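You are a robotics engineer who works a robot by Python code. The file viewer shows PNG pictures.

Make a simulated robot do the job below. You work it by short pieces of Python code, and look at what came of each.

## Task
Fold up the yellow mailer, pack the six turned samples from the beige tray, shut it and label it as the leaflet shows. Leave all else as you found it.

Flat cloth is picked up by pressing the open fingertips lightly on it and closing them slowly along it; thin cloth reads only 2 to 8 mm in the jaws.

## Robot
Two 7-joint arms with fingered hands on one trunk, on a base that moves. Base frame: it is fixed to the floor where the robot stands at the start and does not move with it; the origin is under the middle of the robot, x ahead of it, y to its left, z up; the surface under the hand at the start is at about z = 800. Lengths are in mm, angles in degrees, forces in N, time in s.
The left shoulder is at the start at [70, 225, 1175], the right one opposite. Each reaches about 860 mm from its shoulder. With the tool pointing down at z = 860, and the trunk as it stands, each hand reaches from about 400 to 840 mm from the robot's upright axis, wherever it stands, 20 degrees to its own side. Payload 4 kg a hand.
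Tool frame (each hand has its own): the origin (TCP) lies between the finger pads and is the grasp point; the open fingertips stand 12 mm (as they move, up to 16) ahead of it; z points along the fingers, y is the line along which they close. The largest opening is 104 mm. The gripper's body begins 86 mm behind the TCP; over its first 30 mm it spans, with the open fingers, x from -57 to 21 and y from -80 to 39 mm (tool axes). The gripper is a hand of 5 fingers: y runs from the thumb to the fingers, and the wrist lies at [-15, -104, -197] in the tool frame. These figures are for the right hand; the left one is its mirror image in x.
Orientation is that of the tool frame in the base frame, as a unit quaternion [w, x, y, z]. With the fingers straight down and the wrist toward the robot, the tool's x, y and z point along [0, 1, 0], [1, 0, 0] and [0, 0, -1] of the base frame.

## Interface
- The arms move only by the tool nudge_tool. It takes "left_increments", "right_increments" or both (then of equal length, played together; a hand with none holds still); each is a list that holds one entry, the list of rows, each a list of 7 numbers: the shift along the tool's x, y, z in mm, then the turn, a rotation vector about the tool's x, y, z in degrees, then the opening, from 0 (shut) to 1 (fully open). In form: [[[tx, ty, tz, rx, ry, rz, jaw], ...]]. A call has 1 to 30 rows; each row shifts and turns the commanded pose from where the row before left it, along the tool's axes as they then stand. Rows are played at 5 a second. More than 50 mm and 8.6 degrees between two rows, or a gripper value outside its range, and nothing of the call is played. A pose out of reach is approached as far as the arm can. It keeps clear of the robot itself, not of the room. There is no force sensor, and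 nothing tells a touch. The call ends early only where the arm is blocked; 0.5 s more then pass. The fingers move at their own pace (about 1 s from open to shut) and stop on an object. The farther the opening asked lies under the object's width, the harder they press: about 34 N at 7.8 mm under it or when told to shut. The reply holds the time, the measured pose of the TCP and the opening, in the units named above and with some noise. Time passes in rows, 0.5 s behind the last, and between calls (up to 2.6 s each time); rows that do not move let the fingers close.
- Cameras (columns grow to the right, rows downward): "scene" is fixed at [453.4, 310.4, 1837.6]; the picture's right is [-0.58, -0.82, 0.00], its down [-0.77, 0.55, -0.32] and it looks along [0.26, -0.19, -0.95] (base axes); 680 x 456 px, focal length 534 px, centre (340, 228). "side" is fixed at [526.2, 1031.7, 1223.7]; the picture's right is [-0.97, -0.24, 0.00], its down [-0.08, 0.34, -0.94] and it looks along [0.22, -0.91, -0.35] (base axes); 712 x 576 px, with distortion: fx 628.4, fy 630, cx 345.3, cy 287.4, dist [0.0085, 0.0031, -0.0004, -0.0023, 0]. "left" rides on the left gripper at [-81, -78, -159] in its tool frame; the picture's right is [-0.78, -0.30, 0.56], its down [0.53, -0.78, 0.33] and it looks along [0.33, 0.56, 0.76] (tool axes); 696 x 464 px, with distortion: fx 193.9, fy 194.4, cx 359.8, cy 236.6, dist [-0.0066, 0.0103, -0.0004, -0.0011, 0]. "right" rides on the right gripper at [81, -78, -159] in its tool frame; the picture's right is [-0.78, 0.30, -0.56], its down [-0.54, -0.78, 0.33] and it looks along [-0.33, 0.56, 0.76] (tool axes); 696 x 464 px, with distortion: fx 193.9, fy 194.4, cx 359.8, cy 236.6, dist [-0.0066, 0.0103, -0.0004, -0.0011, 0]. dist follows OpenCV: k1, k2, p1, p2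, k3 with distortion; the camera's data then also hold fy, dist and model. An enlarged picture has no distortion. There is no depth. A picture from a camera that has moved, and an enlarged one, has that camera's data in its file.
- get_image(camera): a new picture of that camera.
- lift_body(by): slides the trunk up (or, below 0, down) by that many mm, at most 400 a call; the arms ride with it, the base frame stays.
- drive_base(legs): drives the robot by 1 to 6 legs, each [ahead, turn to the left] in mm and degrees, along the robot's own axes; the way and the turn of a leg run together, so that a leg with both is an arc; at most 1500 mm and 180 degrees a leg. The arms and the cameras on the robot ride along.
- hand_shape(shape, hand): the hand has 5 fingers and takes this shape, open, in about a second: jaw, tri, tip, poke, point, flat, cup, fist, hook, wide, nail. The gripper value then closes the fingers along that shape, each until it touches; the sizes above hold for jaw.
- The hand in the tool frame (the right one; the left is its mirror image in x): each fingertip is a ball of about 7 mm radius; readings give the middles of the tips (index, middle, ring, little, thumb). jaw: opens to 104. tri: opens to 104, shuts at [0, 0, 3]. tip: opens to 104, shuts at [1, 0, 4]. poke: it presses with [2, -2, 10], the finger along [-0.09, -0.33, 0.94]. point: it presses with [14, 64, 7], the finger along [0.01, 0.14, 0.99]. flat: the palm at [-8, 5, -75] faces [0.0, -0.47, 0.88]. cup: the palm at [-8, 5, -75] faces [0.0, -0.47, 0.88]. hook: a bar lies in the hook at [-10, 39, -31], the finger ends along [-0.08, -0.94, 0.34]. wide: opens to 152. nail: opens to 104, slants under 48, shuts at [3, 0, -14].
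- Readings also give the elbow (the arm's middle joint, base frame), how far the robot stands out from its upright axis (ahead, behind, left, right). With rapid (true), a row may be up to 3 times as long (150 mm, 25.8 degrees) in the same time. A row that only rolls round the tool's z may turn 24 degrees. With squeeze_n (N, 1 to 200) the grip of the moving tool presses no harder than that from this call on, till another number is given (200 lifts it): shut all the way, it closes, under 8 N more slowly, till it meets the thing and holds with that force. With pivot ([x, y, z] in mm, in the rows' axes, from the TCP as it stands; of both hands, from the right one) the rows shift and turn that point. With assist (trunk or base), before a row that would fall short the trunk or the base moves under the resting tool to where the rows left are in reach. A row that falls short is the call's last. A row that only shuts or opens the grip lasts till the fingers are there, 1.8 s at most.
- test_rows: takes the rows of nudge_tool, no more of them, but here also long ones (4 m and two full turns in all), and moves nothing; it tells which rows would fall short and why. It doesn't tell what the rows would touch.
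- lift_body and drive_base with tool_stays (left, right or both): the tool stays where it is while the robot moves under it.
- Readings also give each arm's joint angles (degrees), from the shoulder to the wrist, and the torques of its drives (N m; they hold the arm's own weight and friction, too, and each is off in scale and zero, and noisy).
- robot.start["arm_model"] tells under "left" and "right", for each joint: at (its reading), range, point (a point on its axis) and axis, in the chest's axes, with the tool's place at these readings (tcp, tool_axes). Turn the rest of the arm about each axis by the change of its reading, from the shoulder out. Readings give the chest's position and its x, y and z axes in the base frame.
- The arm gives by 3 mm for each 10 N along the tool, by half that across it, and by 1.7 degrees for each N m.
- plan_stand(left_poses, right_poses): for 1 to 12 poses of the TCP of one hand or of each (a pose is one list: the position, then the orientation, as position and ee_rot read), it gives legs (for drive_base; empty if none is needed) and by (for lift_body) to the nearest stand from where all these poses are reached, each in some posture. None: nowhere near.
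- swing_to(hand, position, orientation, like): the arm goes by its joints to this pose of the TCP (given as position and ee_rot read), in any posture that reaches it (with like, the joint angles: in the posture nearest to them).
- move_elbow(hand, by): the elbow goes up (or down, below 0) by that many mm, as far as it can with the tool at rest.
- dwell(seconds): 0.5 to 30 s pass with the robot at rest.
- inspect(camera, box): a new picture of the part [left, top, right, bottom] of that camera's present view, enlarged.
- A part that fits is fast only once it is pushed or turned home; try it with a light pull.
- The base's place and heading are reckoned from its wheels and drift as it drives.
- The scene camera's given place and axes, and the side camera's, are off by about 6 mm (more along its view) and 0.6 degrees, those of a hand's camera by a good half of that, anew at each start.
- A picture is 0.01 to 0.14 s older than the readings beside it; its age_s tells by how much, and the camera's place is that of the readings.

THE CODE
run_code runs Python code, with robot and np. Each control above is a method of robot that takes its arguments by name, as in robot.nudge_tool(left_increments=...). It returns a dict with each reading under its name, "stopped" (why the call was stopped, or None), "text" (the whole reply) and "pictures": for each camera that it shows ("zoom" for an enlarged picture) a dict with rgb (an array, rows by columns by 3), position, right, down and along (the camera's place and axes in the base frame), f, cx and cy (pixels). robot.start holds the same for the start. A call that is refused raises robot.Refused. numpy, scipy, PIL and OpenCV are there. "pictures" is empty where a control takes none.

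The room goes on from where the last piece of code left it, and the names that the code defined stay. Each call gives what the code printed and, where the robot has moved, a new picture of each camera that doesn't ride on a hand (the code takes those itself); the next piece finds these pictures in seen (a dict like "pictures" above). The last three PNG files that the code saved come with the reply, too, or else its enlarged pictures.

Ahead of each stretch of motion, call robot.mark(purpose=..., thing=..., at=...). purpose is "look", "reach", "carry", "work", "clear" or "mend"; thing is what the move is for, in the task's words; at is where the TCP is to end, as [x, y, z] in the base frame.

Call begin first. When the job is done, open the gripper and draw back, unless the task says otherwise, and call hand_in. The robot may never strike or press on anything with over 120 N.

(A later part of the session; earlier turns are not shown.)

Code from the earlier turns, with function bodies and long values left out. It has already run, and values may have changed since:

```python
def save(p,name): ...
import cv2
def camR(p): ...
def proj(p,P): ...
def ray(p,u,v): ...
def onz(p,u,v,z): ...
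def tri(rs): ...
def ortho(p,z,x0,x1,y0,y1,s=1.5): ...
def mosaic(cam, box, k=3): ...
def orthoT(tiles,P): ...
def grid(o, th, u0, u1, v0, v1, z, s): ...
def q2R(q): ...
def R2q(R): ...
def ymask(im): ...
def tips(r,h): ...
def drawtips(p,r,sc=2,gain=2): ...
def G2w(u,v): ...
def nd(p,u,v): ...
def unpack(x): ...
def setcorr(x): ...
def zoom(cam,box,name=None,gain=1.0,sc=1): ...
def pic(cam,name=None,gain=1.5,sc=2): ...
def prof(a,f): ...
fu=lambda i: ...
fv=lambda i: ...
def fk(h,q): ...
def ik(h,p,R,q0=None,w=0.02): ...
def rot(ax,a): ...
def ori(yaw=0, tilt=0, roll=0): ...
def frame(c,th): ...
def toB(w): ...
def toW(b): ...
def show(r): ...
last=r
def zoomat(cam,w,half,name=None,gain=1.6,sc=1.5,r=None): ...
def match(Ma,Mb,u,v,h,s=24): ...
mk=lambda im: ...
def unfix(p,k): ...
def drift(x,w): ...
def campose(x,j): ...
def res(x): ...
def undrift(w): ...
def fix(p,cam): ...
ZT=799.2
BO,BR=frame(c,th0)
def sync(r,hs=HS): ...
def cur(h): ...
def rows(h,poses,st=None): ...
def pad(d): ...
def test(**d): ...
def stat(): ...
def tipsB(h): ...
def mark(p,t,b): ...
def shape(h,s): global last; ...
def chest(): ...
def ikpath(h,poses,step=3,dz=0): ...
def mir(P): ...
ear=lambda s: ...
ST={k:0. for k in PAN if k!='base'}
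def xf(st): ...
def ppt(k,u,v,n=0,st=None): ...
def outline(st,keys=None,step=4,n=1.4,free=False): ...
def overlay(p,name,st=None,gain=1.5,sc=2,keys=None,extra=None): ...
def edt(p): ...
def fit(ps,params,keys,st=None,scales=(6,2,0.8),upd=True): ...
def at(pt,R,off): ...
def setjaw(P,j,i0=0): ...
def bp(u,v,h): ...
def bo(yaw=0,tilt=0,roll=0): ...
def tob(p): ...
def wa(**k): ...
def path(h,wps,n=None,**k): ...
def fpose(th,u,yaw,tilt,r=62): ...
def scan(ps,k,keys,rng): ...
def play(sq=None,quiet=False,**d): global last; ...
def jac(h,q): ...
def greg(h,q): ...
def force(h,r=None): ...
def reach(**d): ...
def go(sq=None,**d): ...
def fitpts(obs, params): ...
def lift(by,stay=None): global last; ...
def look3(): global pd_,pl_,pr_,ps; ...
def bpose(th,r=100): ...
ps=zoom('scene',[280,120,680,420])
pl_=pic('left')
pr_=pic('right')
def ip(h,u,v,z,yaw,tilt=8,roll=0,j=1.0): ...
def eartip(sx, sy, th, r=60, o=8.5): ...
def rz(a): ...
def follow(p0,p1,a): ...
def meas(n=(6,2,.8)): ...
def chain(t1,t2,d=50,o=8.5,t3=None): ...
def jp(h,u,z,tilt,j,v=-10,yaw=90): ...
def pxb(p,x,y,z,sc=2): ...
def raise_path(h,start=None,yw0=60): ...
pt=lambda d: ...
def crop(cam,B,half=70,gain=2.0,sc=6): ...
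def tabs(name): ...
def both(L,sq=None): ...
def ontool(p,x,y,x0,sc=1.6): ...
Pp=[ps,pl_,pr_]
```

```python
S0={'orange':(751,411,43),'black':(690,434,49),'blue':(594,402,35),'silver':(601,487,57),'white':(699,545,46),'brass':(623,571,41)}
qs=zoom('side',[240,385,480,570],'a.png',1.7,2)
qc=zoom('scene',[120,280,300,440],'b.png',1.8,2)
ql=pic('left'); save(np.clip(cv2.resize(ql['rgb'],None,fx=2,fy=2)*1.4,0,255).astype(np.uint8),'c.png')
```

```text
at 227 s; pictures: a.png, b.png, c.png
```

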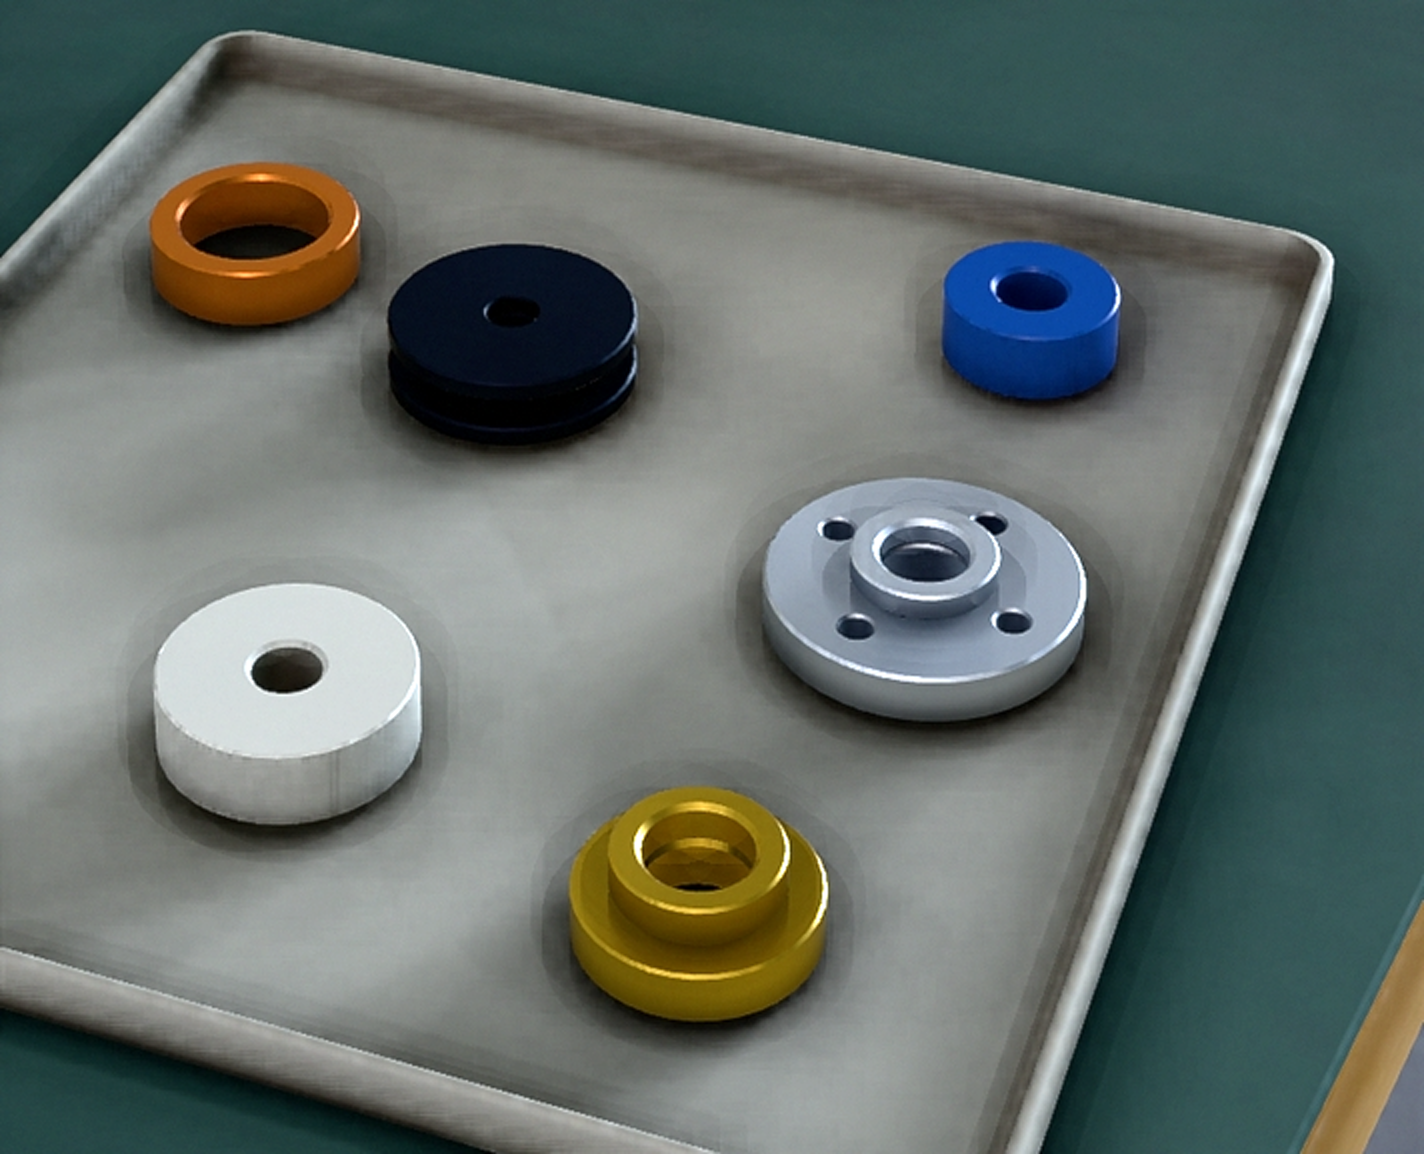

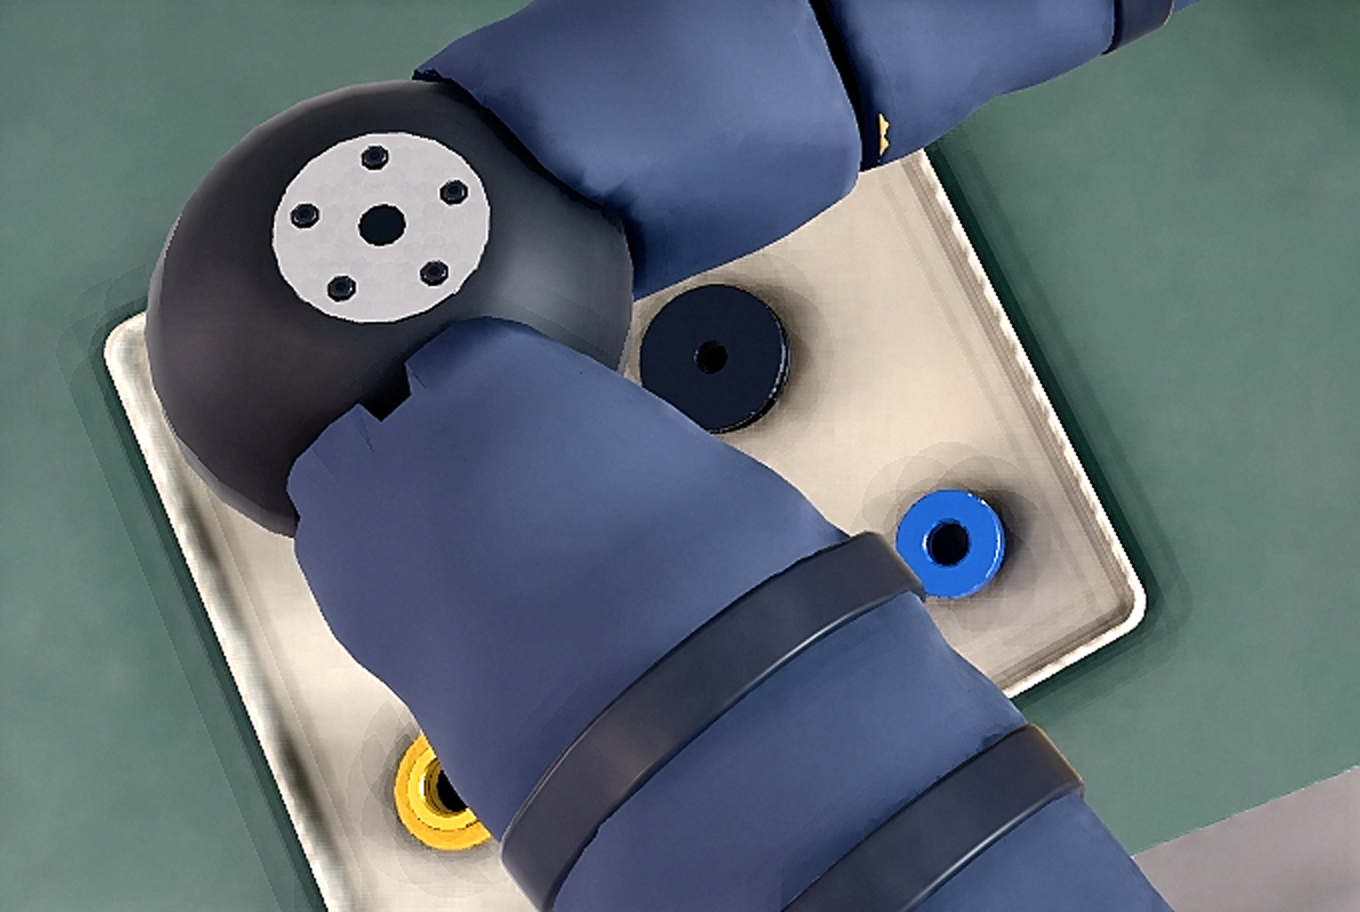

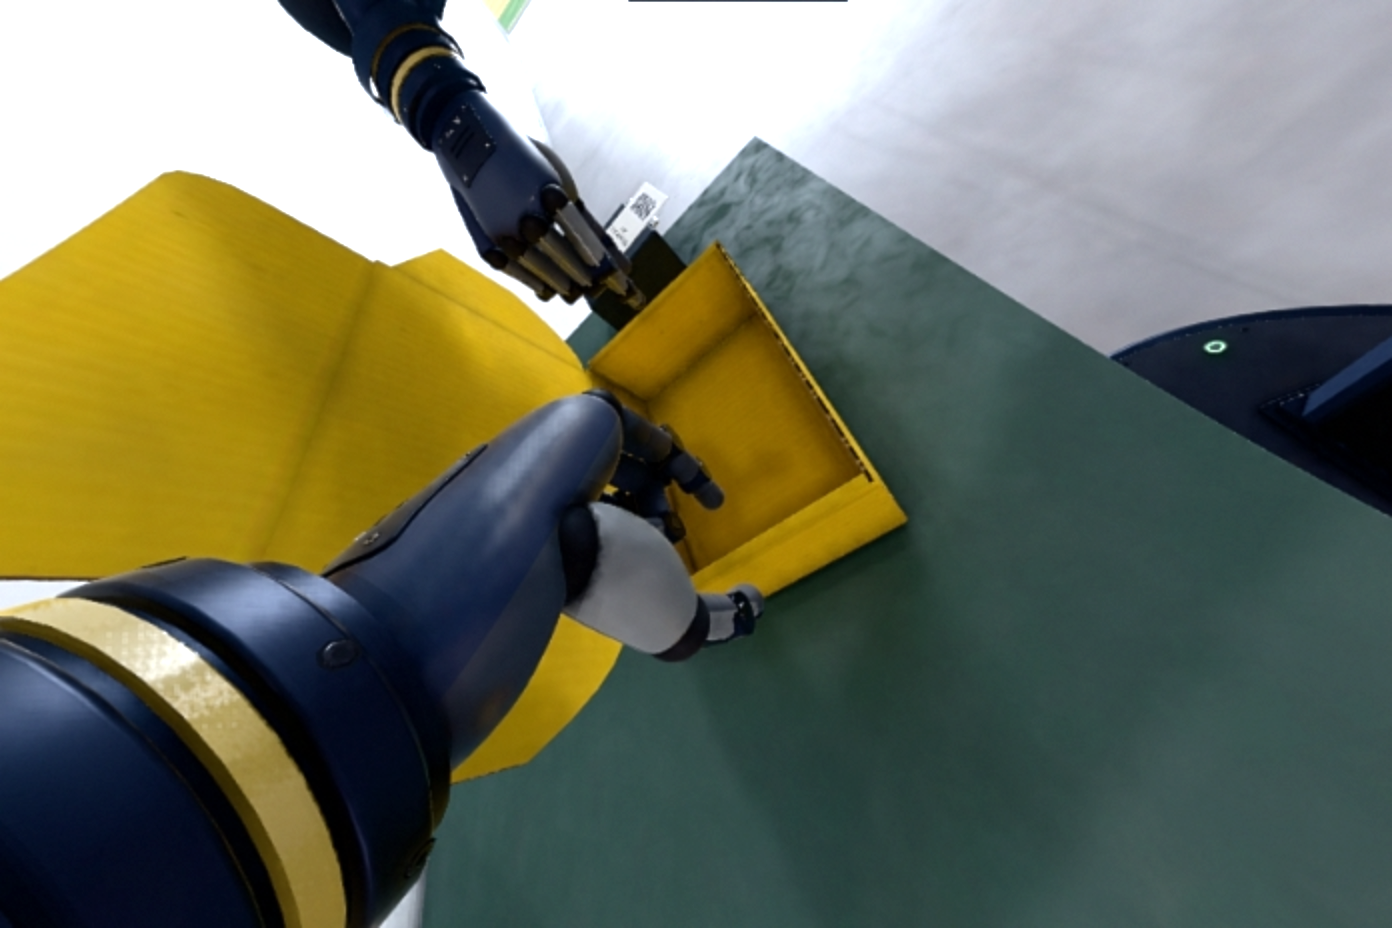

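```python
# side picture (x2): centre of the widest top face, left and right edge, front of the top rim, front of the foot
SP={'orange':((255,219),150,360,274,323),'black':((513,314),389,637,388,443),'blue':((1032,289),944,1121,339,397),
    'silver':((925,578),763,1086,682,721),'white':((288,668),155,421,757,823),'brass':((699,888),570,828,975,1020)}
def tri2(obs):
    A=np.zeros((3,3)); b=np.zeros(3); L=[]
    for p,x,y in obs:
        o=p['position']; d=onz(p,x,y,0)-o; d/=np.linalg.norm(d); M=np.eye(3)-np.outer(d,d); A+=M; b+=M@o; L.append((M,o))
    X=np.linalg.solve(A,b); return X,[round(float(np.linalg.norm(M@(X-o))),1) for M,o in L]
for k,(x,y) in {'black':(711,357),'blue':(947,543)}.items():
    X,e=tri2([(qs,SP[k][0][0]/2,SP[k][0][1]/2),(qc,x/2,y/2)]); print(k,np.round(toB(X),1),e)
for k,((x,y),l,r,t,f) in SP.items():
    X=onz(qs,x/2,y/2,ZT+18); d=np.dot(X-qs['position'],qs['along']); mm_=d/qs['f']/2
    el=np.arcsin((qs['position'][2]-X[2])/np.linalg.norm(X-qs['position']))
    print(k,'D',round((r-l)*mm_,1),'H',round((f-t)*mm_/np.cos(el),1),'at 18',np.round(toB(X),1))
print([np.round(toB(onz(qs,x/2,y/2,ZT+12))) for x,y in [(228,30),(1340,238)]],[np.round(toB(onz(qc,x/2,y/2,ZT+12))) for x,y in [(1150,618),(100,335)]])
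print(tri2([(qs,1328/2,245/2),(qc,1141/2,615/2)])[0][2]-ZT)
```

```text
black [-428.2 -127.    17.6] [0.2, 0.2]
blue [-351.  -192.2   17.9] [0.1, 0.1]
orange D 42.1 H 11.6 at 18 [-442.3  -66.9   18. ]
black D 47.6 H 12.7 at 18 [-428.6 -127.6   18. ]
blue D 34.4 H 13.4 at 18 [-351.1 -192.4   18. ]
silver D 55.6 H 8.4 at 18 [-433.  -235.7   18. ]
white D 44.2 H 14.0 at 18 [-526.  -176.5   18. ]
brass D 39.5 H 9.2 at 18 [-514.5 -260.3   18. ]
[array([-391.,    5.,   12.]), array([-285., -219.,   12.])] [array([-286., -220.,   12.]), array([-634., -105.,   12.])]
12.04968455580888
at 227 s; pictures: none, as the robot has not moved
```

```python
FL=4.6
SM={}
for k,D_,H_ in [('orange',42.1,11.6),('black',47.6,12.7),('blue',34.4,13.4),('silver',55.6,8.4),('white',44.2,14.0),('brass',39.5,9.2)]:
    x,y=SP[k][0]; SM[k]=(toB(onz(qs,x/2,y/2,ZT+FL+H_))[:2]+[0.2,0.3],D_/2,H_); print(k,np.round(SM[k][0],1))
shape('left','tri'); stat()
def hand2d(r,op):
    y=r+7+op
    low=[(-9,y+1,8.5),(9,y+1,8.5),(0,-y-1,9.5),(-9,y+8,8),(9,y+8,8)]
    high=low+[(-10,y+12,10),(9,y+14,10),(0,-y-8,11),(0,-max(48,y+10),13),(28,22,10),(44,18,10),(44,-8,9)]
    return np.array(low),np.array(high)
def place2d(Hs,c,yaw):
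    a=np.radians(yaw); X=np.array([-np.cos(a),-np.sin(a)]); Y=np.array([-np.sin(a),np.cos(a)])
    return c+Hs[:,:1]*X+Hs[:,1:2]*Y,Hs[:,2]
TR=np.array([[-283,-222],[-392,6],[-636,-105],[-527,-335.]])
def edged(P,poly):
    return np.min([np.cross(poly[(i+1)%4]-poly[i],P-poly[i])/np.linalg.norm(poly[(i+1)%4]-poly[i]) for i in range(4)],axis=0)
def pickclear(k,yaw,rest):
    c,r,_=SM[k]; P,rad=place2d(hand2d(r,8)[0],c,yaw); m=(edged(P,TR)-7-rad).min()
    for o in rest: m=min(m,(np.linalg.norm(P-SM[o][0],axis=1)-rad-SM[o][1]).min())
    return m
for k in SM: print(k,[(y,round(pickclear(k,y,[o for o in SM if o!=k]))) for y in range(-90,21,15)])
```

```text
orange [-440.3  -64.3]
black [-427.6 -126.6]
blue [-350.9 -192.1]
silver [-427.8 -231.2]
white [-526.3 -176.8]
brass [-510.8 -256.7]
t 228.0 chest z 1228.3
left [-51.7  -1.8 113.2] err [ 1.8 -3.1  0.2] rot [ 0.1 -0.1  0.3] w 100.7 q [  88   35 -108  104   99  -36  -25] elb [-408. -162.  412.]
   tips [[-7.8, 57.4, 2.9], [10.4, 53.8, 3.6], [24.2, -8.3, -55.3], [35.9, -8.9, -61.6], [0.2, -58.9, 2.7]]
right [199.1  60.5 110.6] err [ 0.2  3.  -2.4] rot [0.2 0.1 0.2] w 42.9 q [ 42  48 -41  92  94 -85 -67] elb [ 463. -158.  270.]
   tips [[0.5, 28.3, 4.0], [-9.5, -2.3, -46.6], [-24.1, -6.0, -56.1], [-36.1, -8.8, -62.2], [0.0, -28.6, 3.4]]
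orange [(-90, 12), (-75, 14), (-60, 14), (-45, 5), (-30, -4), (-15, -11), (0, -15), (15, -16)]
black [(-90, 28), (-75, 27), (-60, 25), (-45, 15), (-30, 4), (-15, -7), (0, -13), (15, -12)]
blue [(-90, -7), (-75, -8), (-60, -7), (-45, -8), (-30, -5), (-15, 0), (0, 8), (15, 6)]
silver [(-90, 8), (-75, 10), (-60, 10), (-45, 11), (-30, 11), (-15, 2), (0, -4), (15, -7)]
white [(-90, 17), (-75, 14), (-60, 14), (-45, 16), (-30, 21), (-15, 21), (0, 15), (15, 14)]
brass [(-90, -1), (-75, -4), (-60, -4), (-45, -2), (-30, 2), (-15, 8), (0, 8), (15, 8)]
at 228 s; pictures: scene, side
```

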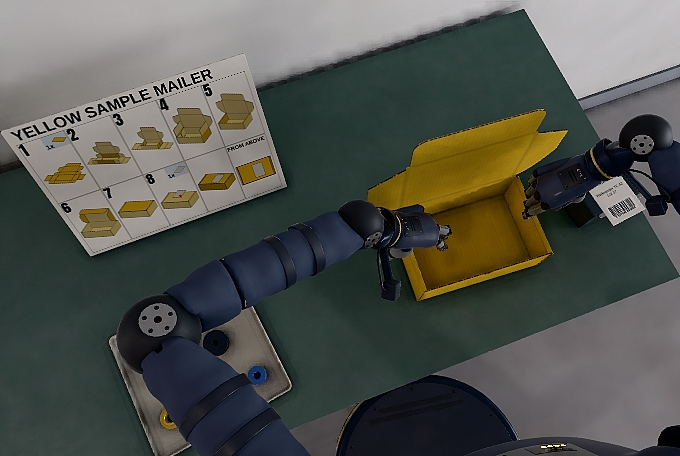

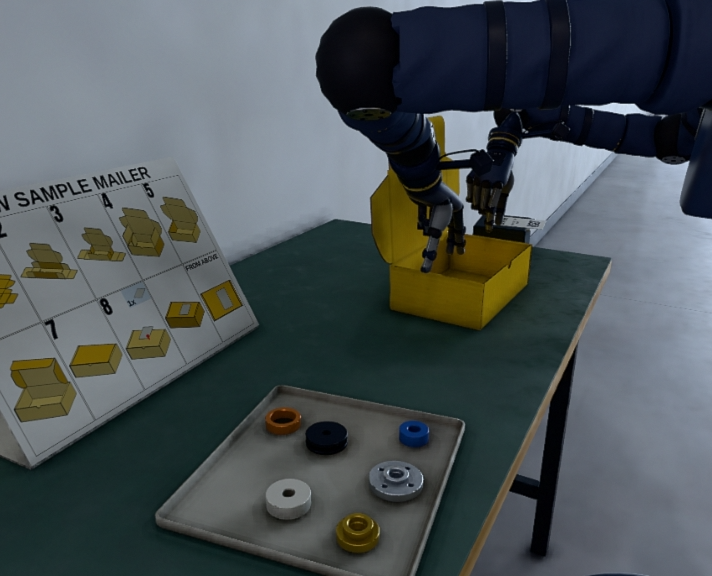

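```python
look3()
stat()
save(ps['rgb'],'s.png') if False else None
print(ST); print(SM); print(TR, FL)
zoom('scene',[0,0,680,456],'s.png')
zoom('side',[0,0,712,576],'d.png')
```

```text
t 228.0 chest z 1228.3
left [-51.7  -1.8 113.2] err [ 1.8 -3.1  0.2] rot [ 0.1 -0.1  0.3] w 100.7 q [  88   35 -108  104   99  -36  -25] elb [-408. -162.  412.]
   tips [[-7.8, 57.4, 2.9], [10.4, 53.8, 3.6], [24.2, -8.3, -55.3], [35.9, -8.9, -61.6], [0.2, -58.9, 2.7]]
right [199.1  60.5 110.6] err [ 0.2  3.  -2.4] rot [0.2 0.1 0.2] w 42.9 q [ 42  48 -41  92  94 -85 -67] elb [ 463. -158.  270.]
   tips [[0.5, 28.3, 4.0], [-9.5, -2.3, -46.6], [-24.1, -6.0, -56.1], [-36.1, -8.8, -62.2], [0.0, -28.6, 3.4]]
{'F': 90.5015146633209, 'B': 82.11408557488971, 'L': 4.6085185304471, 'T': -2.6860994053843115, 'EFr': 89.68572901377638, 'EBr': 89.97476417816802, 'Wr': -1.4754584262421986, 'Sr': 90, 'Mr': 90, 'Ir': 90, 'EFl': 92.83076926055014, 'EBl': 87.11335028678445, 'Wl': 4.413833550245613, 'Sl': 90, 'Ml': 90, 'Il': 90, 'du': 73.21945911722923, 'dv': 34.146769728396066, 'yaw': 12.524167995557832, 'dh': 0, 'pitch': 0, 'roll': 0}
{'orange': (array([-440.30096933,  -64.31486897]), 21.05, 11.6), 'black': (array([-427.63360219, -126.56344497]), 23.8, 12.7), 'blue': (array([-350.90911461, -192.1129256 ]), 17.2, 13.4), 'silver': (array([-427.76884408, -231.19869395]), 27.8, 8.4), 'white': (array([-526.29146765, -176.83707567]), 22.1, 14.0), 'brass': (array([-510.84312317, -256.71138315]), 19.75, 9.2)}
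[[-283. -222.]
 [-392.    6.]
 [-636. -105.]
 [-527. -335.]] 4.6
at 228 s; pictures: s.png, d.png
```

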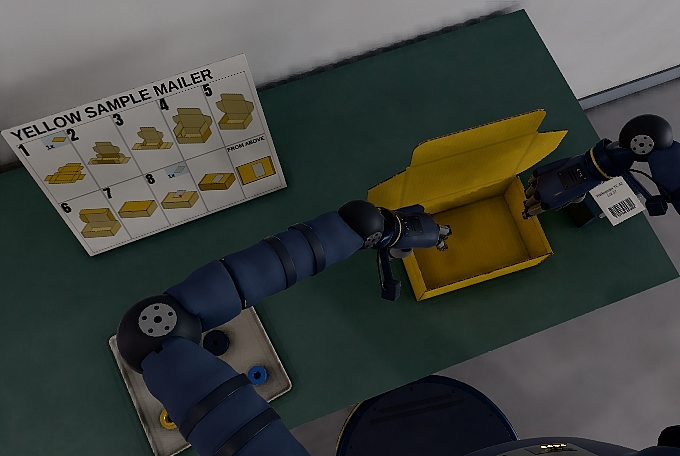

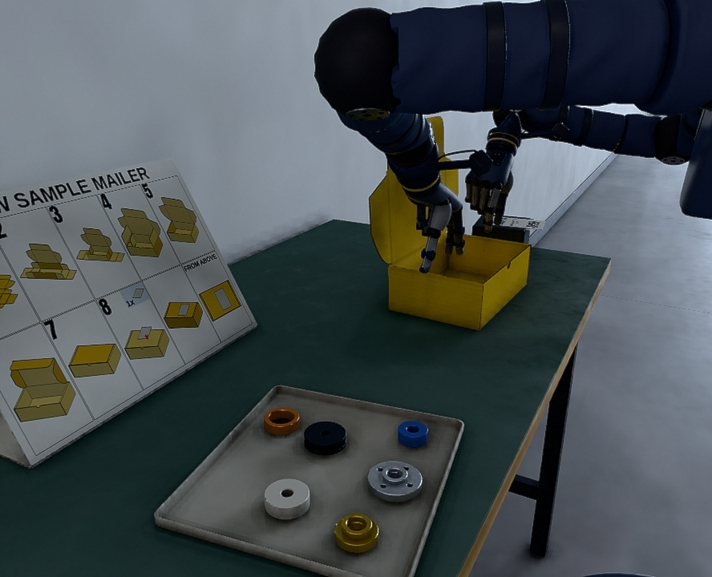

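```python
from scipy.optimize import minimize
order=['blue','black','orange','silver','white','brass']
for i,k in enumerate(order):
    print(k,[(y,round(float(pickclear(k,y,order[i+1:])),0)) for y in range(-75,46,15)])
def clear_terms(x):
    X=x.reshape(6,3); T=[]
    for i,k in enumerate(order):
        c=X[i,:2]; r=SM[k][1]; lo,hi=hand2d(r,5)
        P,rad=place2d(hi,c,X[i,2])
        T+= [120-np.abs(P[:,0])-rad, 78-P[:,1]-rad, P[:,1]+79-rad]
        T+= [np.array([(104-abs(c[0])-r), (c[1]+76-r), 80-c[1]-r])]
        P,rad=place2d(lo,c,X[i,2])
        for j in range(i):
            T.append(np.linalg.norm(P-X[j,:2],axis=1)-rad-SM[order[j]][1]); T.append([np.linalg.norm(c-X[j,:2])-r-SM[order[j]][1]])
    return np.concatenate(T)
rng=np.random.default_rng(0); best=[]
for it in range(120):
    cells=np.array([(u,v) for v in (-40,25) for u in (-58,0,58)],float)[rng.permutation(6)]
    x0=np.c_[cells+rng.normal(0,6,(6,2)),rng.uniform(-90,-45,6)].ravel()
    s=minimize(lambda z:-z[-1],np.r_[x0,0],constraints={'type':'ineq','fun':lambda z:clear_terms(z[:-1])-z[-1]},bounds=[(-90,90),(-60,60),(-90,-35)]*6+[(-20,30)],method='SLSQP',options={'maxiter':80})
    best.append((clear_terms(s.x[:-1]).min(),s.x[:-1].reshape(6,3)))
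best.sort(key=lambda a:-a[0])
for b in best[:5]: print(round(b[0],1),np.round(b[1]).astype(int).tolist())
```

```text
blue [(-75, -8.0), (-60, -7.0), (-45, -8.0), (-30, -5.0), (-15, 0.0), (0, 8.0), (15, 6.0), (30, 6.0), (45, 8.0)]
black [(-75, 27.0), (-60, 25.0), (-45, 15.0), (-30, 4.0), (-15, -7.0), (0, -13.0), (15, -12.0), (30, -12.0), (45, -2.0)]
orange [(-75, 14.0), (-60, 14.0), (-45, 5.0), (-30, -4.0), (-15, -11.0), (0, -15.0), (15, -16.0), (30, -16.0), (45, -15.0)]
silver [(-75, 14.0), (-60, 16.0), (-45, 21.0), (-30, 11.0), (-15, 2.0), (0, -4.0), (15, -7.0), (30, -8.0), (45, -5.0)]
white [(-75, 14.0), (-60, 14.0), (-45, 16.0), (-30, 21.0), (-15, 21.0), (0, 15.0), (15, 14.0), (30, 18.0), (45, 25.0)]
brass [(-75, -4.0), (-60, -4.0), (-45, -2.0), (-30, 2.0), (-15, 8.0), (0, 15.0), (15, 13.0), (30, 12.0), (45, 10.0)]
7.8 [[-13, -51, -82], [5, 17, -42], [-59, -31, -56], [64, 11, -35], [55, -46, -75], [-66, 17, -44]]
7.4 [[-15, -51, -83], [54, -45, -73], [-58, -32, -56], [58, 14, -47], [-5, 16, -35], [-65, 18, -41]]
7.3 [[-15, -51, -82], [54, -45, -73], [-58, -32, -56], [-1, 13, -76], [-65, 18, -41], [64, 15, -48]]
7.3 [[-15, -51, -86], [54, -45, -73], [-59, -32, -56], [3, 17, -46], [-65, 18, -41], [65, 17, -45]]
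7.1 [[-62, -26, -48], [-10, -31, -55], [9, 17, -90], [65, 12, -35], [56, -45, -73], [-67, 17, -44]]
at 228 s; pictures: none, as the robot has not moved
```

```python
LAY=dict(zip(order,best[0][1])); 
PY={'blue':3,'black':-48,'orange':-55,'silver':-42,'white':-35,'brass':-5}
PH={'blue':16.5,'black':16.5,'orange':16,'silver':15,'white':17,'brass':15}
def jw(k,e): return (2*SM[k][1]+e)/104
def pickp(k,h=None): return (np.r_[SM[k][0],PH[k] if h is None else h],ori(PY[k]),jw(k,16))
def placep(k,h=None,j=0): return (bp(LAY[k][0],LAY[k][1],PH[k]-1.1 if h is None else h),bo(LAY[k][2]),j)
seq=[]; st=cur('left')
for k in order:
    for wp in [pickp(k,110),pickp(k),pickp(k,110),placep(k,120),placep(k),placep(k,120)]:
        seq.append(wp)
    
P=[];s=cur('left')
for wp in seq:
    Q=path('left',[wp],start=s,v=48,w=8); P+=Q; s=Q[-1]
cp,cR=chest(); q=np.array(last['left_joint angles'])
for i,(b,R,j) in enumerate(P):
    q,e=ik('left',cR.T@(toW(b)-cp),cR.T@BR@R,q,0.05)
    if b[2]<20 or e>1: print(i,np.round(b),np.round(q).astype(int),round(e,1),'elb',np.round(toB(cp+cR@fk('left',q)[2][3])))
print(robot.test_rows(left_increments=[rows('left',seq[:6])])['text'][:500])
PR=path('right',[(bp(160,0,200),bo(80),0.4),(bp(190,45,330),bo(35),0.4)])
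test(right=PR); ikpath('right',PR,4)
```

```text
10 [-337. -183.  110.] [  83  105 -118  143   32  -41   53] 2.5 elb [-506. -530.  428.]
11 [-351. -192.  110.] [  83  108 -118  143   31  -41   54] 2.8 elb [-500. -546.  431.]
14 [-351. -192.   16.] [  75   93 -131  132   -4  -37   87] 0.0 elb [-521. -468.  417.]
17 [-351. -192.  110.] [  81  108 -116  143   31  -40   55] 2.8 elb [-500. -544.  433.]
18 [-330. -183.  110.] [  81  104 -116  143   32  -41   54] 6.6 elb [-508. -523.  430.]
19 [-288. -166.  112.] [  81   94 -116  143   32  -42   55] 10.8 elb [-521. -472.  422.]
20 [-245. -149.  112.] [  81   85 -114  143   32  -45   56] 10.1 elb [-525. -416.  414.]
21 [-203. -131.  114.] [  81   74 -113  143   31  -49   58] 4.0 elb [-519. -358.  406.]
32 [ 71. -18.  15.] [  70   17 -105   94   62  -35   10] 0.0 elb [-311. -130.  315.]
51 [-428. -127.   16.] [  73   86 -112   98  131  -31  -80] 0.0 elb [-525. -426.  410.]
71 [75. 52. 15.] [  71    9 -106   88   36  -50   65] 0.0 elb [-270. -116.  317.]
90 [-440.  -64.   16.] [  70   75 -105   83  135  -42  -86] 0.0 elb [-519. -367.  390.]
108 [22. -9. 15.] [  68   23 -105  104   35  -46   51] 0.0 elb [-346. -148.  310.]
127 [-428. -231.   15.] [  72  102 -120  110  132  -25  -86] 0.0 elb [-511. -515.  436.]
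149 [134.  59.  14.] [  68   -2 -103   79   34  -57   71] 0.0 elb [-206. -112.  302.]
172 [-526. -177.   17.] [  70   94 -113   89  148  -34  -93] 0.0 elb [-521. -470.  423.]
195 [137.   1.  16.] [  67    6 -101   85   55  -41   21] 0.0 elb [-249. -120.  296.]
218 [-511. -257.   15.] [  81  112 -128  108  117  -11  -51] 0.0 elb [-488. -571.  435.]
239 [ 5. 36. 14.] [  70   22 -105   98   34  -48   61] 0.0 elb [-338. -141.  317.]
left hand would fall short: row 4 (row 4: joint 4 at its end (1 is at the shoulder); short by 458.0 mm and 73.0 degrees; another posture of the arm reaches the last pose; with assist the robot looks for a place from which the rows are in reach)
left fingertips at the last pose, as now bent (base frame): [[493.0, -103.0, 918.0], [512.0, -103.0, 917.0], [539.0, -45.0, 976.0], [550.0, -46.0, 983.0], [525.0, 10.0, 920.0]]
test 11 every row is in reach
right fingertips at the last pose, as now bent (base frame): [[567.0, -264.0, 1125.0], [540.0, -281.0, 1176.0], [540.0, -298.0, 1184.0], [541.0, -309.0, 1191.0], [512.0, -280.0, 1126.0]]
0 [ 42  50 -40  94  95 -85 -64] 0.0 elb [ 471. -162.  276.]
4 [ 49  57 -33 100  97 -86 -43] 0.0 elb [ 497. -165.  317.]
8 [ 57  57 -31 102  88 -87 -15] 0.0 elb [ 498. -153.  342.]
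10 [ 61  56 -31 102  82 -89  -5] 0.0 elb [ 491. -142.  349.]
at 228 s; pictures: scene, side
```

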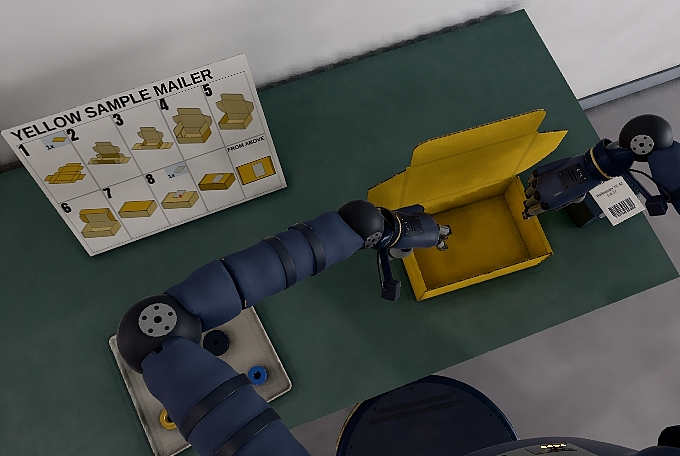

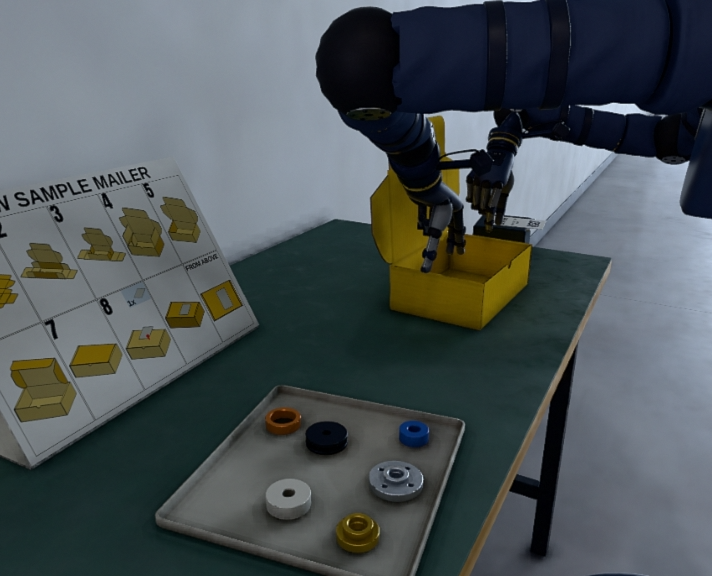

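```python
PY['blue']=-5
def yawof(R): return np.degrees(np.arctan2(-R[0,1],R[1,1]))
def mid(k,j):
    c=SM[k][0]; y=0.5*(PY[k]+LAY[k][2]+ST['yaw'])
    return (np.array([-255,-70+0.15*(c[1]+170),112.]),ori(min(y,-38)),j)
def near(k,j,h=72,f=0.22):
    m=mid(k,j); c=SM[k][0]; y=PY[k]+0.3*(yawof(m[1])-PY[k])
    return (np.r_[c+f*(m[0][:2]-c),h],ori(y),j)
j=jw('blue',16)
PL=path('left',[(bp(-185,15,125),bo(-80),0.85),mid('blue',j),near('blue',j),pickp('blue',48)],v=42,w=7.5)
PR=path('right',[(bp(160,0,200),bo(80),0.4),(bp(190,45,330),bo(35),0.4)],n=len(PL))
ikpath('left',PL,2); test(left=PL,right=PR)
```

```text
0 [  89   38 -108  104   99  -37  -25] 0.0 elb [-420. -176.  416.]
2 [  90   52 -110  111   90  -35  -12] 0.0 elb [-470. -234.  422.]
4 [  89   68 -112  122   75  -34    4] 0.0 elb [-511. -321.  420.]
6 [  87   84 -115  130   58  -33   19] 0.0 elb [-525. -411.  418.]
8 [  82   97 -121  135   36  -30   39] 0.0 elb [-518. -487.  422.]
10 [  79  100 -127  134   14  -30   62] 0.0 elb [-513. -507.  426.]
test 11 every row is in reach
left fingertips at the last pose, as now bent (base frame): [[630.0, 361.0, 847.0], [637.0, 378.0, 846.0], [597.0, 427.0, 905.0], [602.0, 437.0, 912.0], [541.0, 438.0, 848.0]]
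right fingertips at the last pose, as now bent (base frame): [[567.0, -264.0, 1125.0], [540.0, -281.0, 1176.0], [540.0, -298.0, 1184.0], [541.0, -309.0, 1191.0], [512.0, -280.0, 1126.0]]
at 228 s; pictures: scene, side
```

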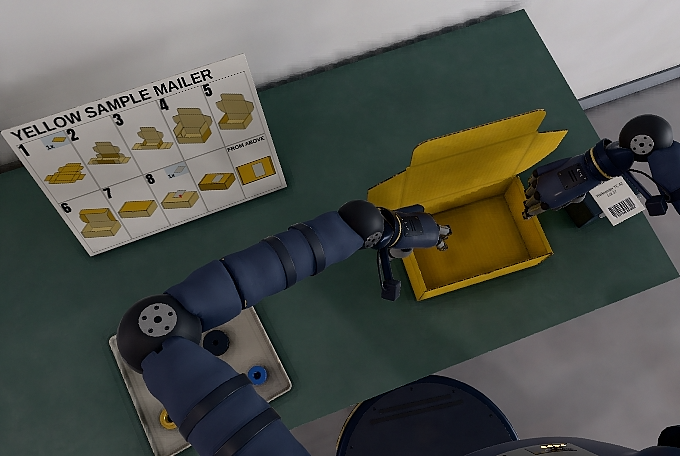

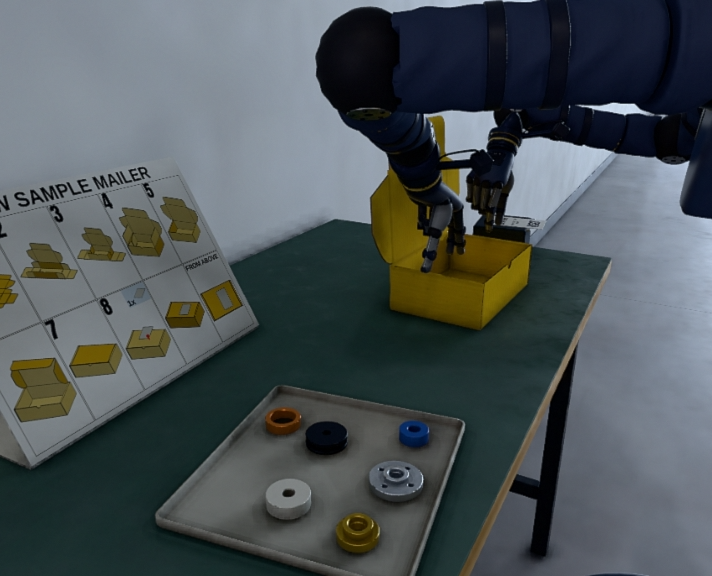

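```python
PL=path('left',[(bp(-185,3,124),bo(-80),0.85),mid('blue',j),near('blue',j),pickp('blue',48)],v=38,w=7)
PR=path('right',[(bp(160,0,200),bo(80),0.4),(bp(190,45,330),bo(35),0.4)],n=len(PL))
mark('reach','blue sample',pickp('blue')[0])
go(left=PL,right=PR)
def showS(p,name,keys=None,sc=2,gain=1.5):
    im=drawtips(p,last,sc,gain)
    for k in keys or SM:
        c,r,H=SM[k]; a=np.linspace(0,2*np.pi,40)
        for x,y in proj(p,toW(np.c_[c[0]+r*np.cos(a),c[1]+r*np.sin(a),np.full(40,FL+H)]))*sc:
            if abs(x)<5000 and abs(y)<5000: cv2.circle(im,(int(x),int(y)),1,(0,255,0),-1)
    save(im,name)
pz=zoomat('left',toW(np.r_[SM['blue'][0],15]),150); showS(pz,'l.png')
pz2=zoom('side',[200,340,520,576]); showS(pz2,'d.png',sc=1.5)
```

```text
t 231.7 chest z 1220.9
left [-346.3 -195.7   49.8] err [ 4.6 -3.5  1.8] rot [ 0.1 -0.1  0.3] w 50.5 q [  81  103 -128  136   17  -31   58] elb [-505. -520.  418.]
   tips [[-8.9, 32.0, 4.5], [8.9, 33.3, 3.7], [25.0, -6.6, -55.1], [36.5, -8.0, -60.8], [-0.2, -33.0, 3.1]]
right [249.5 119.5 331.3] err [0.6 0.2 1.3] rot [0.  0.2 0.2] w 42.9 q [ 64  57 -34 101  84 -88  -4] elb [ 497. -141.  354.]
   tips [[0.5, 28.3, 4.0], [-9.5, -2.3, -46.6], [-24.1, -6.0, -56.1], [-36.1, -8.8, -62.2], [0.0, -28.6, 3.4]]
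at 232 s; pictures: scene, side, l.png, d.png
```

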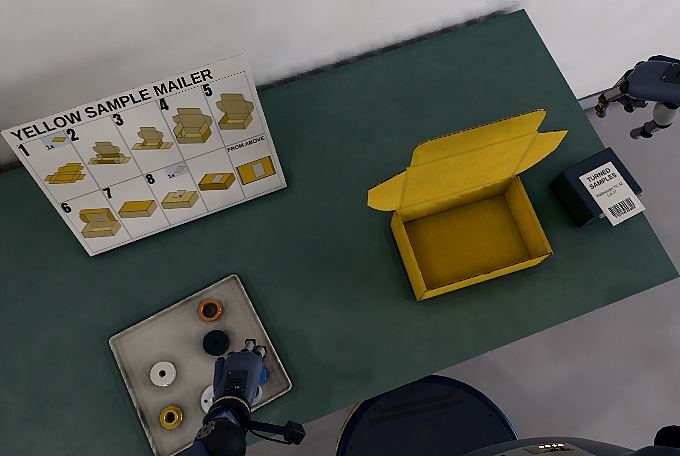

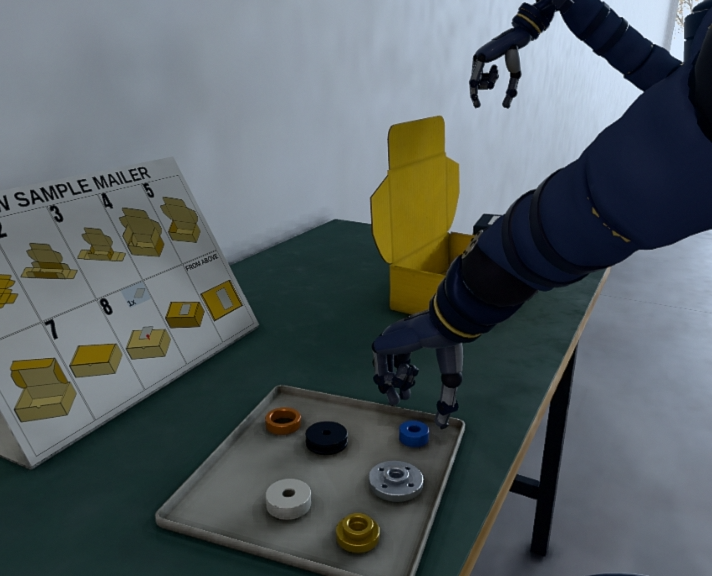

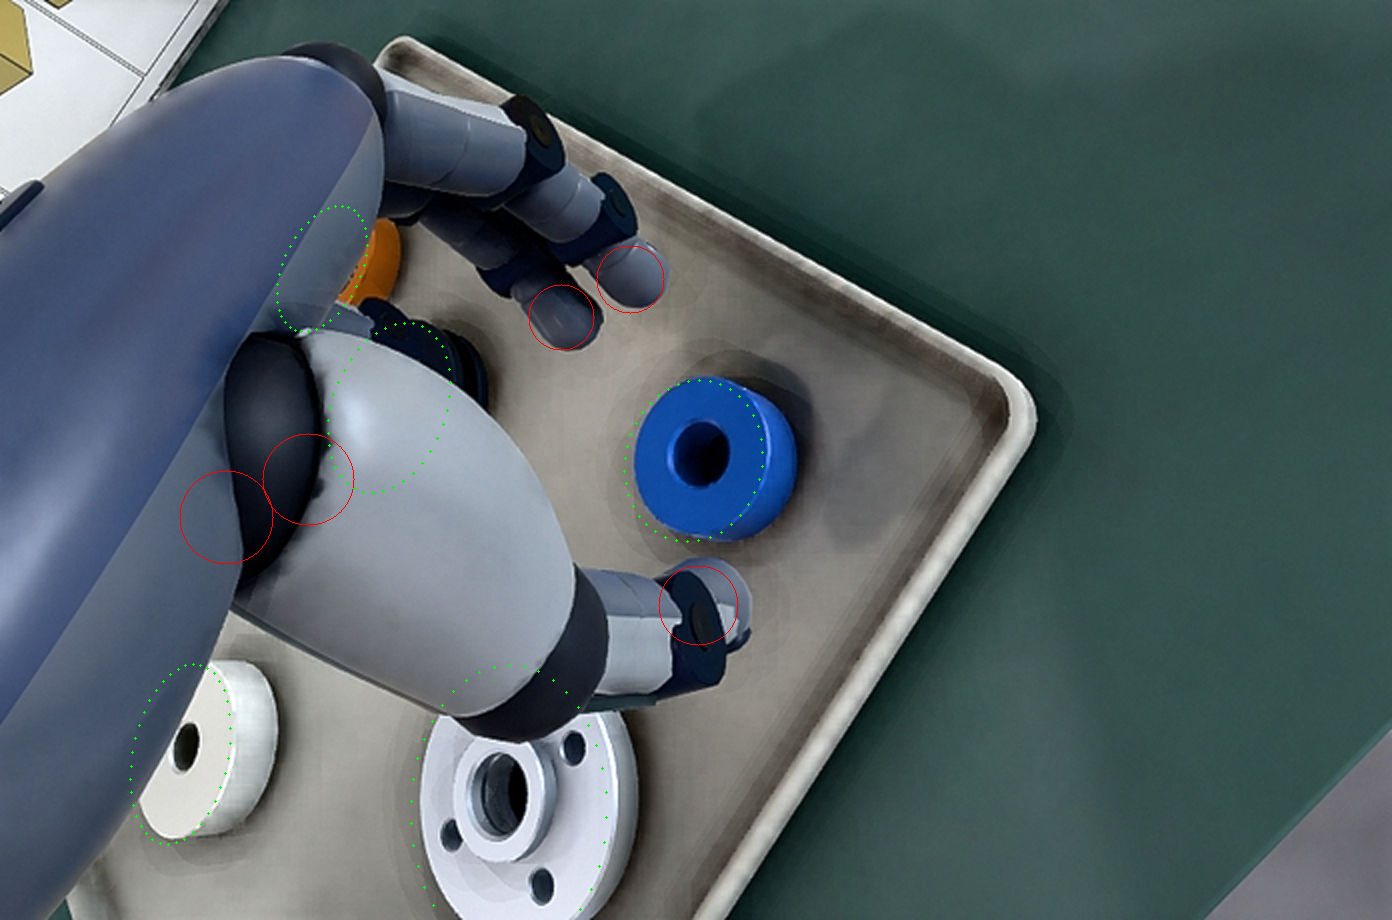

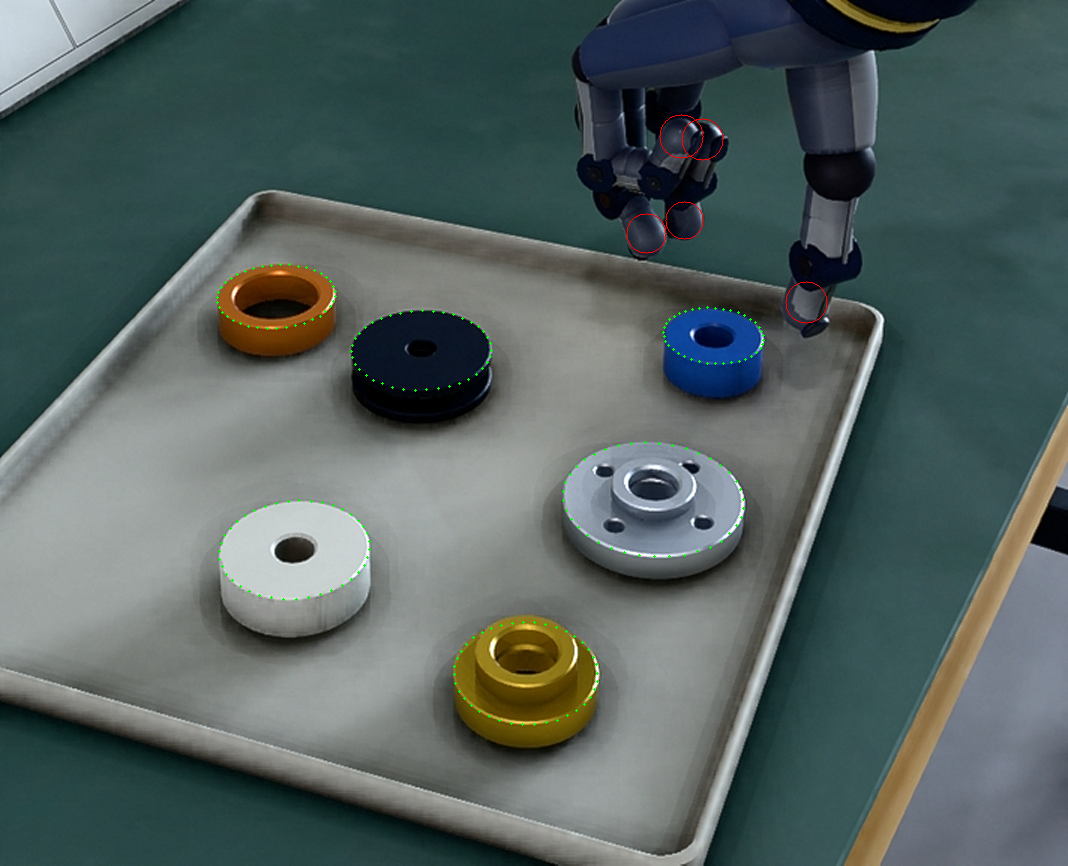

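```python
sync(last,['left'])
def grip(k,sq=14):
    c=cur('left'); play(left=[(c[0],c[1],0.0)],sq=sq)
    print(k,'D',round(2*SM[k][1],1),'w',last['left_gripper_width'])
P=path('left',[pickp('blue')],v=16)
go(left=P); grip('blue')
pz=zoomat('left',toW(np.r_[SM['blue'][0],15]),90); showS(pz,'l.png',['blue'],sc=1.3)
```

```text
t 232.9 chest z 1225.0
left [-352.1 -193.4   17.3] err [-1.2 -1.3  0.8] rot [ 0.3 -0.   0.1] w 50.5 q [  79   96 -132  131    2  -28   73] elb [-518. -485.  417.]
   tips [[-8.9, 32.0, 4.5], [8.9, 33.3, 3.7], [25.0, -6.6, -55.1], [36.5, -8.0, -60.8], [-0.2, -33.0, 3.1]]
right [248.2 119.5 331.5] err [-0.7  0.2  1.5] rot [0.  0.3 0.3] w 42.9 q [ 63  57 -34 101  84 -87  -5] elb [ 497. -143.  355.]
   tips [[0.5, 28.3, 4.0], [-9.5, -2.3, -46.6], [-24.1, -6.0, -56.1], [-36.1, -8.8, -62.2], [0.0, -28.6, 3.4]]
t 234.4 chest z 1225.0
left [-352.2 -193.6   17.5] err [-1.3 -1.5  1. ] rot [0.1 0.2 0.1] w 25.3 q [  79   96 -132  131    2  -28   73] elb [-518. -485.  417.]
   tips [[-8.8, 20.4, 3.9], [9.2, 18.4, 3.3], [25.4, -7.0, -56.5], [36.6, -8.4, -63.4], [0.3, -21.8, 4.2]]
right [248.1 119.5 331.6] err [-0.8  0.2  1.6] rot [0.  0.3 0.3] w 42.9 q [ 63  57 -34 101  84 -87  -5] elb [ 497. -143.  355.]
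   tips [[0.5, 28.3, 4.0], [-9.5, -2.3, -46.6], [-24.1, -6.0, -56.1], [-36.1, -8.8, -62.2], [0.0, -28.6, 3.4]]
blue D 34.4 w 25.3
at 234 s; pictures: scene, side, l.png
```

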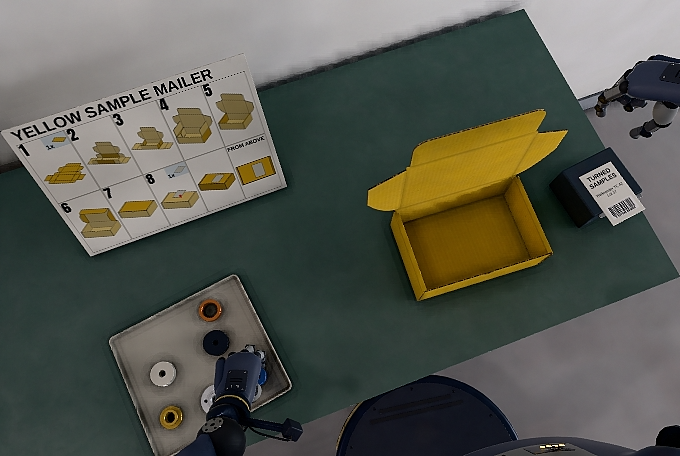

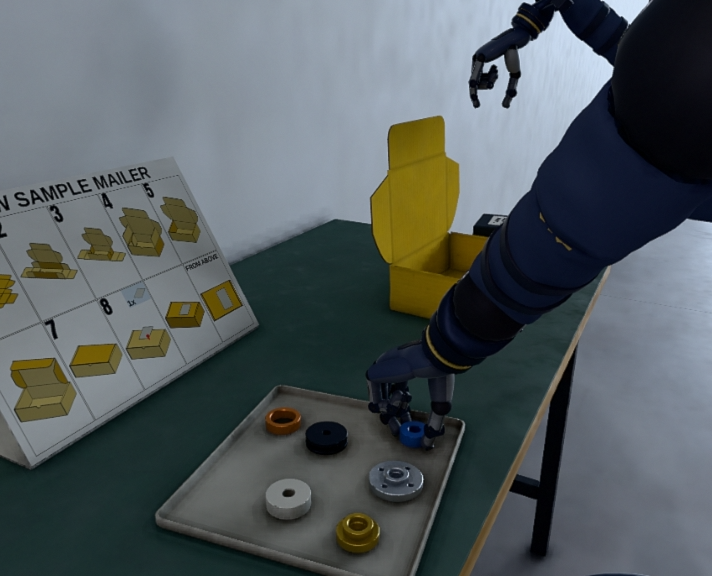

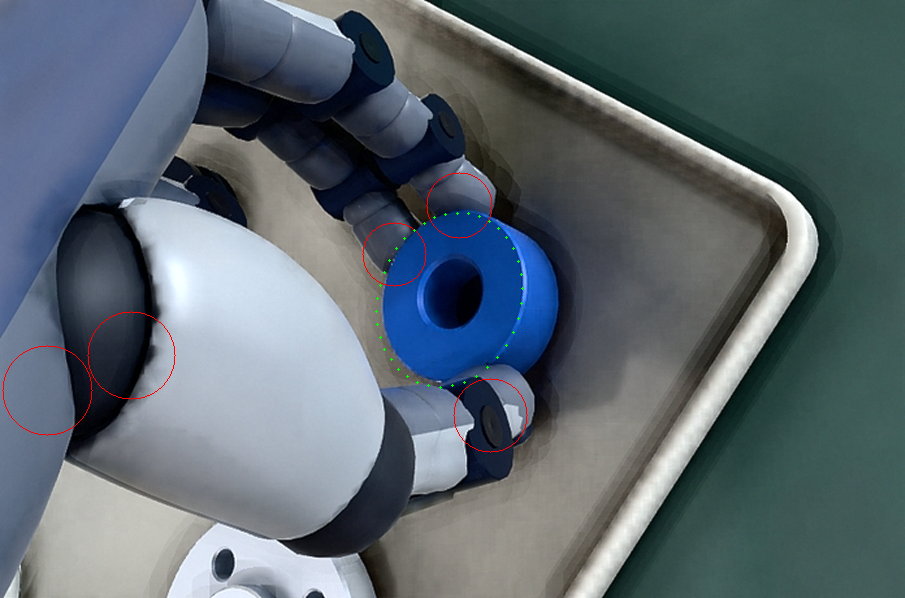

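```python
def over(k,j):
    u,v,y=LAY[k]; return (bp(min(u-55,-95),0.6*v,126),bo(y+0.15*(yawof(mid(k,0)[1])-ST['yaw']-y)),j)
def carry_path(k,dh=0):
    P=path('left',[pickp(k,45)[:2]+(0,),near(k,0,78),mid(k,0),over(k,0),placep(k,92),placep(k,PH[k]-1.1+dh+10)],v=40,w=7.5)
    return P+[placep(k,PH[k]-1.1+dh+3),placep(k,PH[k]-1.1+dh)]
def minclear(P):
    # lowest point of fingers/load over the left and front walls
    m=1e9
    A=[P[0]]
    for a,b in zip(P[:-1],P[1:]):
        for t in np.linspace(0,1,6)[1:]: A.append((a[0]+t*(b[0]-a[0]),b[1],b[2]))
    for p,R,j in A:
        for o in ([0,-45,3],[9,45,3],[-9,45,3],[0,0,5],[28,0,5],[-28,0,5]):
            x=tob(p+R@np.array(o))
            d=max(abs(x[0])-128,abs(x[1])-82); din=min(120-abs(x[0]),80-abs(x[1]))
            dh=max(d,din,0); m=min(m,np.hypot(dh,max(x[2]-81,0))-8)
    return round(m,1)
P=carry_path('blue'); print(len(P),minclear(P[:-6])); print(np.round([tob(p[0]) for p in P]).astype(int).tolist())
mark('carry','blue sample',placep('blue')[0])
go(left=P)
zoomat('scene',toW(bp(0,0,20)),190,'s.png'); pz=zoomat('left',toW(bp(*LAY['blue'][:2],15)),130); save(drawtips(pz,last,1.3,1.5),'l.png'); print(force('left'))
```

```text
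19 31.4
[[-463, -129, 37], [-452, -120, 66], [-428, -100, 84], [-401, -74, 97], [-370, -47, 107], [-340, -33, 113], [-306, -26, 116], [-269, -22, 119], [-229, -19, 122], [-188, -20, 124], [-147, -22, 125], [-109, -28, 126], [-69, -37, 123], [-27, -47, 108], [-13, -51, 86], [-13, -51, 49], [-13, -51, 25], [-13, -51, 18], [-13, -51, 15]]
t 238.7 chest z 1223.8
left [ 69.6 -18.4  15.7] err [-1.8  0.   0.3] rot [-0.2  0.2 -0.1] w 24.3 q [  68   18 -102   95   62  -38    8] elb [-317. -136.  302.]
   tips [[-10.4, 20.5, 3.6], [9.2, 18.4, 3.3], [25.7, -4.1, -65.8], [36.4, -5.4, -71.1], [-0.4, -20.9, 3.1]]
right [248.4 119.3 331.7] err [-0.6 -0.   1.7] rot [0.  0.3 0.3] w 42.9 q [ 63  57 -34 101  84 -87  -4] elb [ 494. -143.  357.]
   tips [[0.5, 28.3, 4.0], [-9.5, -2.3, -46.6], [-24.1, -6.0, -56.1], [-36.1, -8.8, -62.2], [0.0, -28.6, 3.4]]
[-2.6 -1.8  4.4]
at 239 s; pictures: scene, side, s.png, l.png
```

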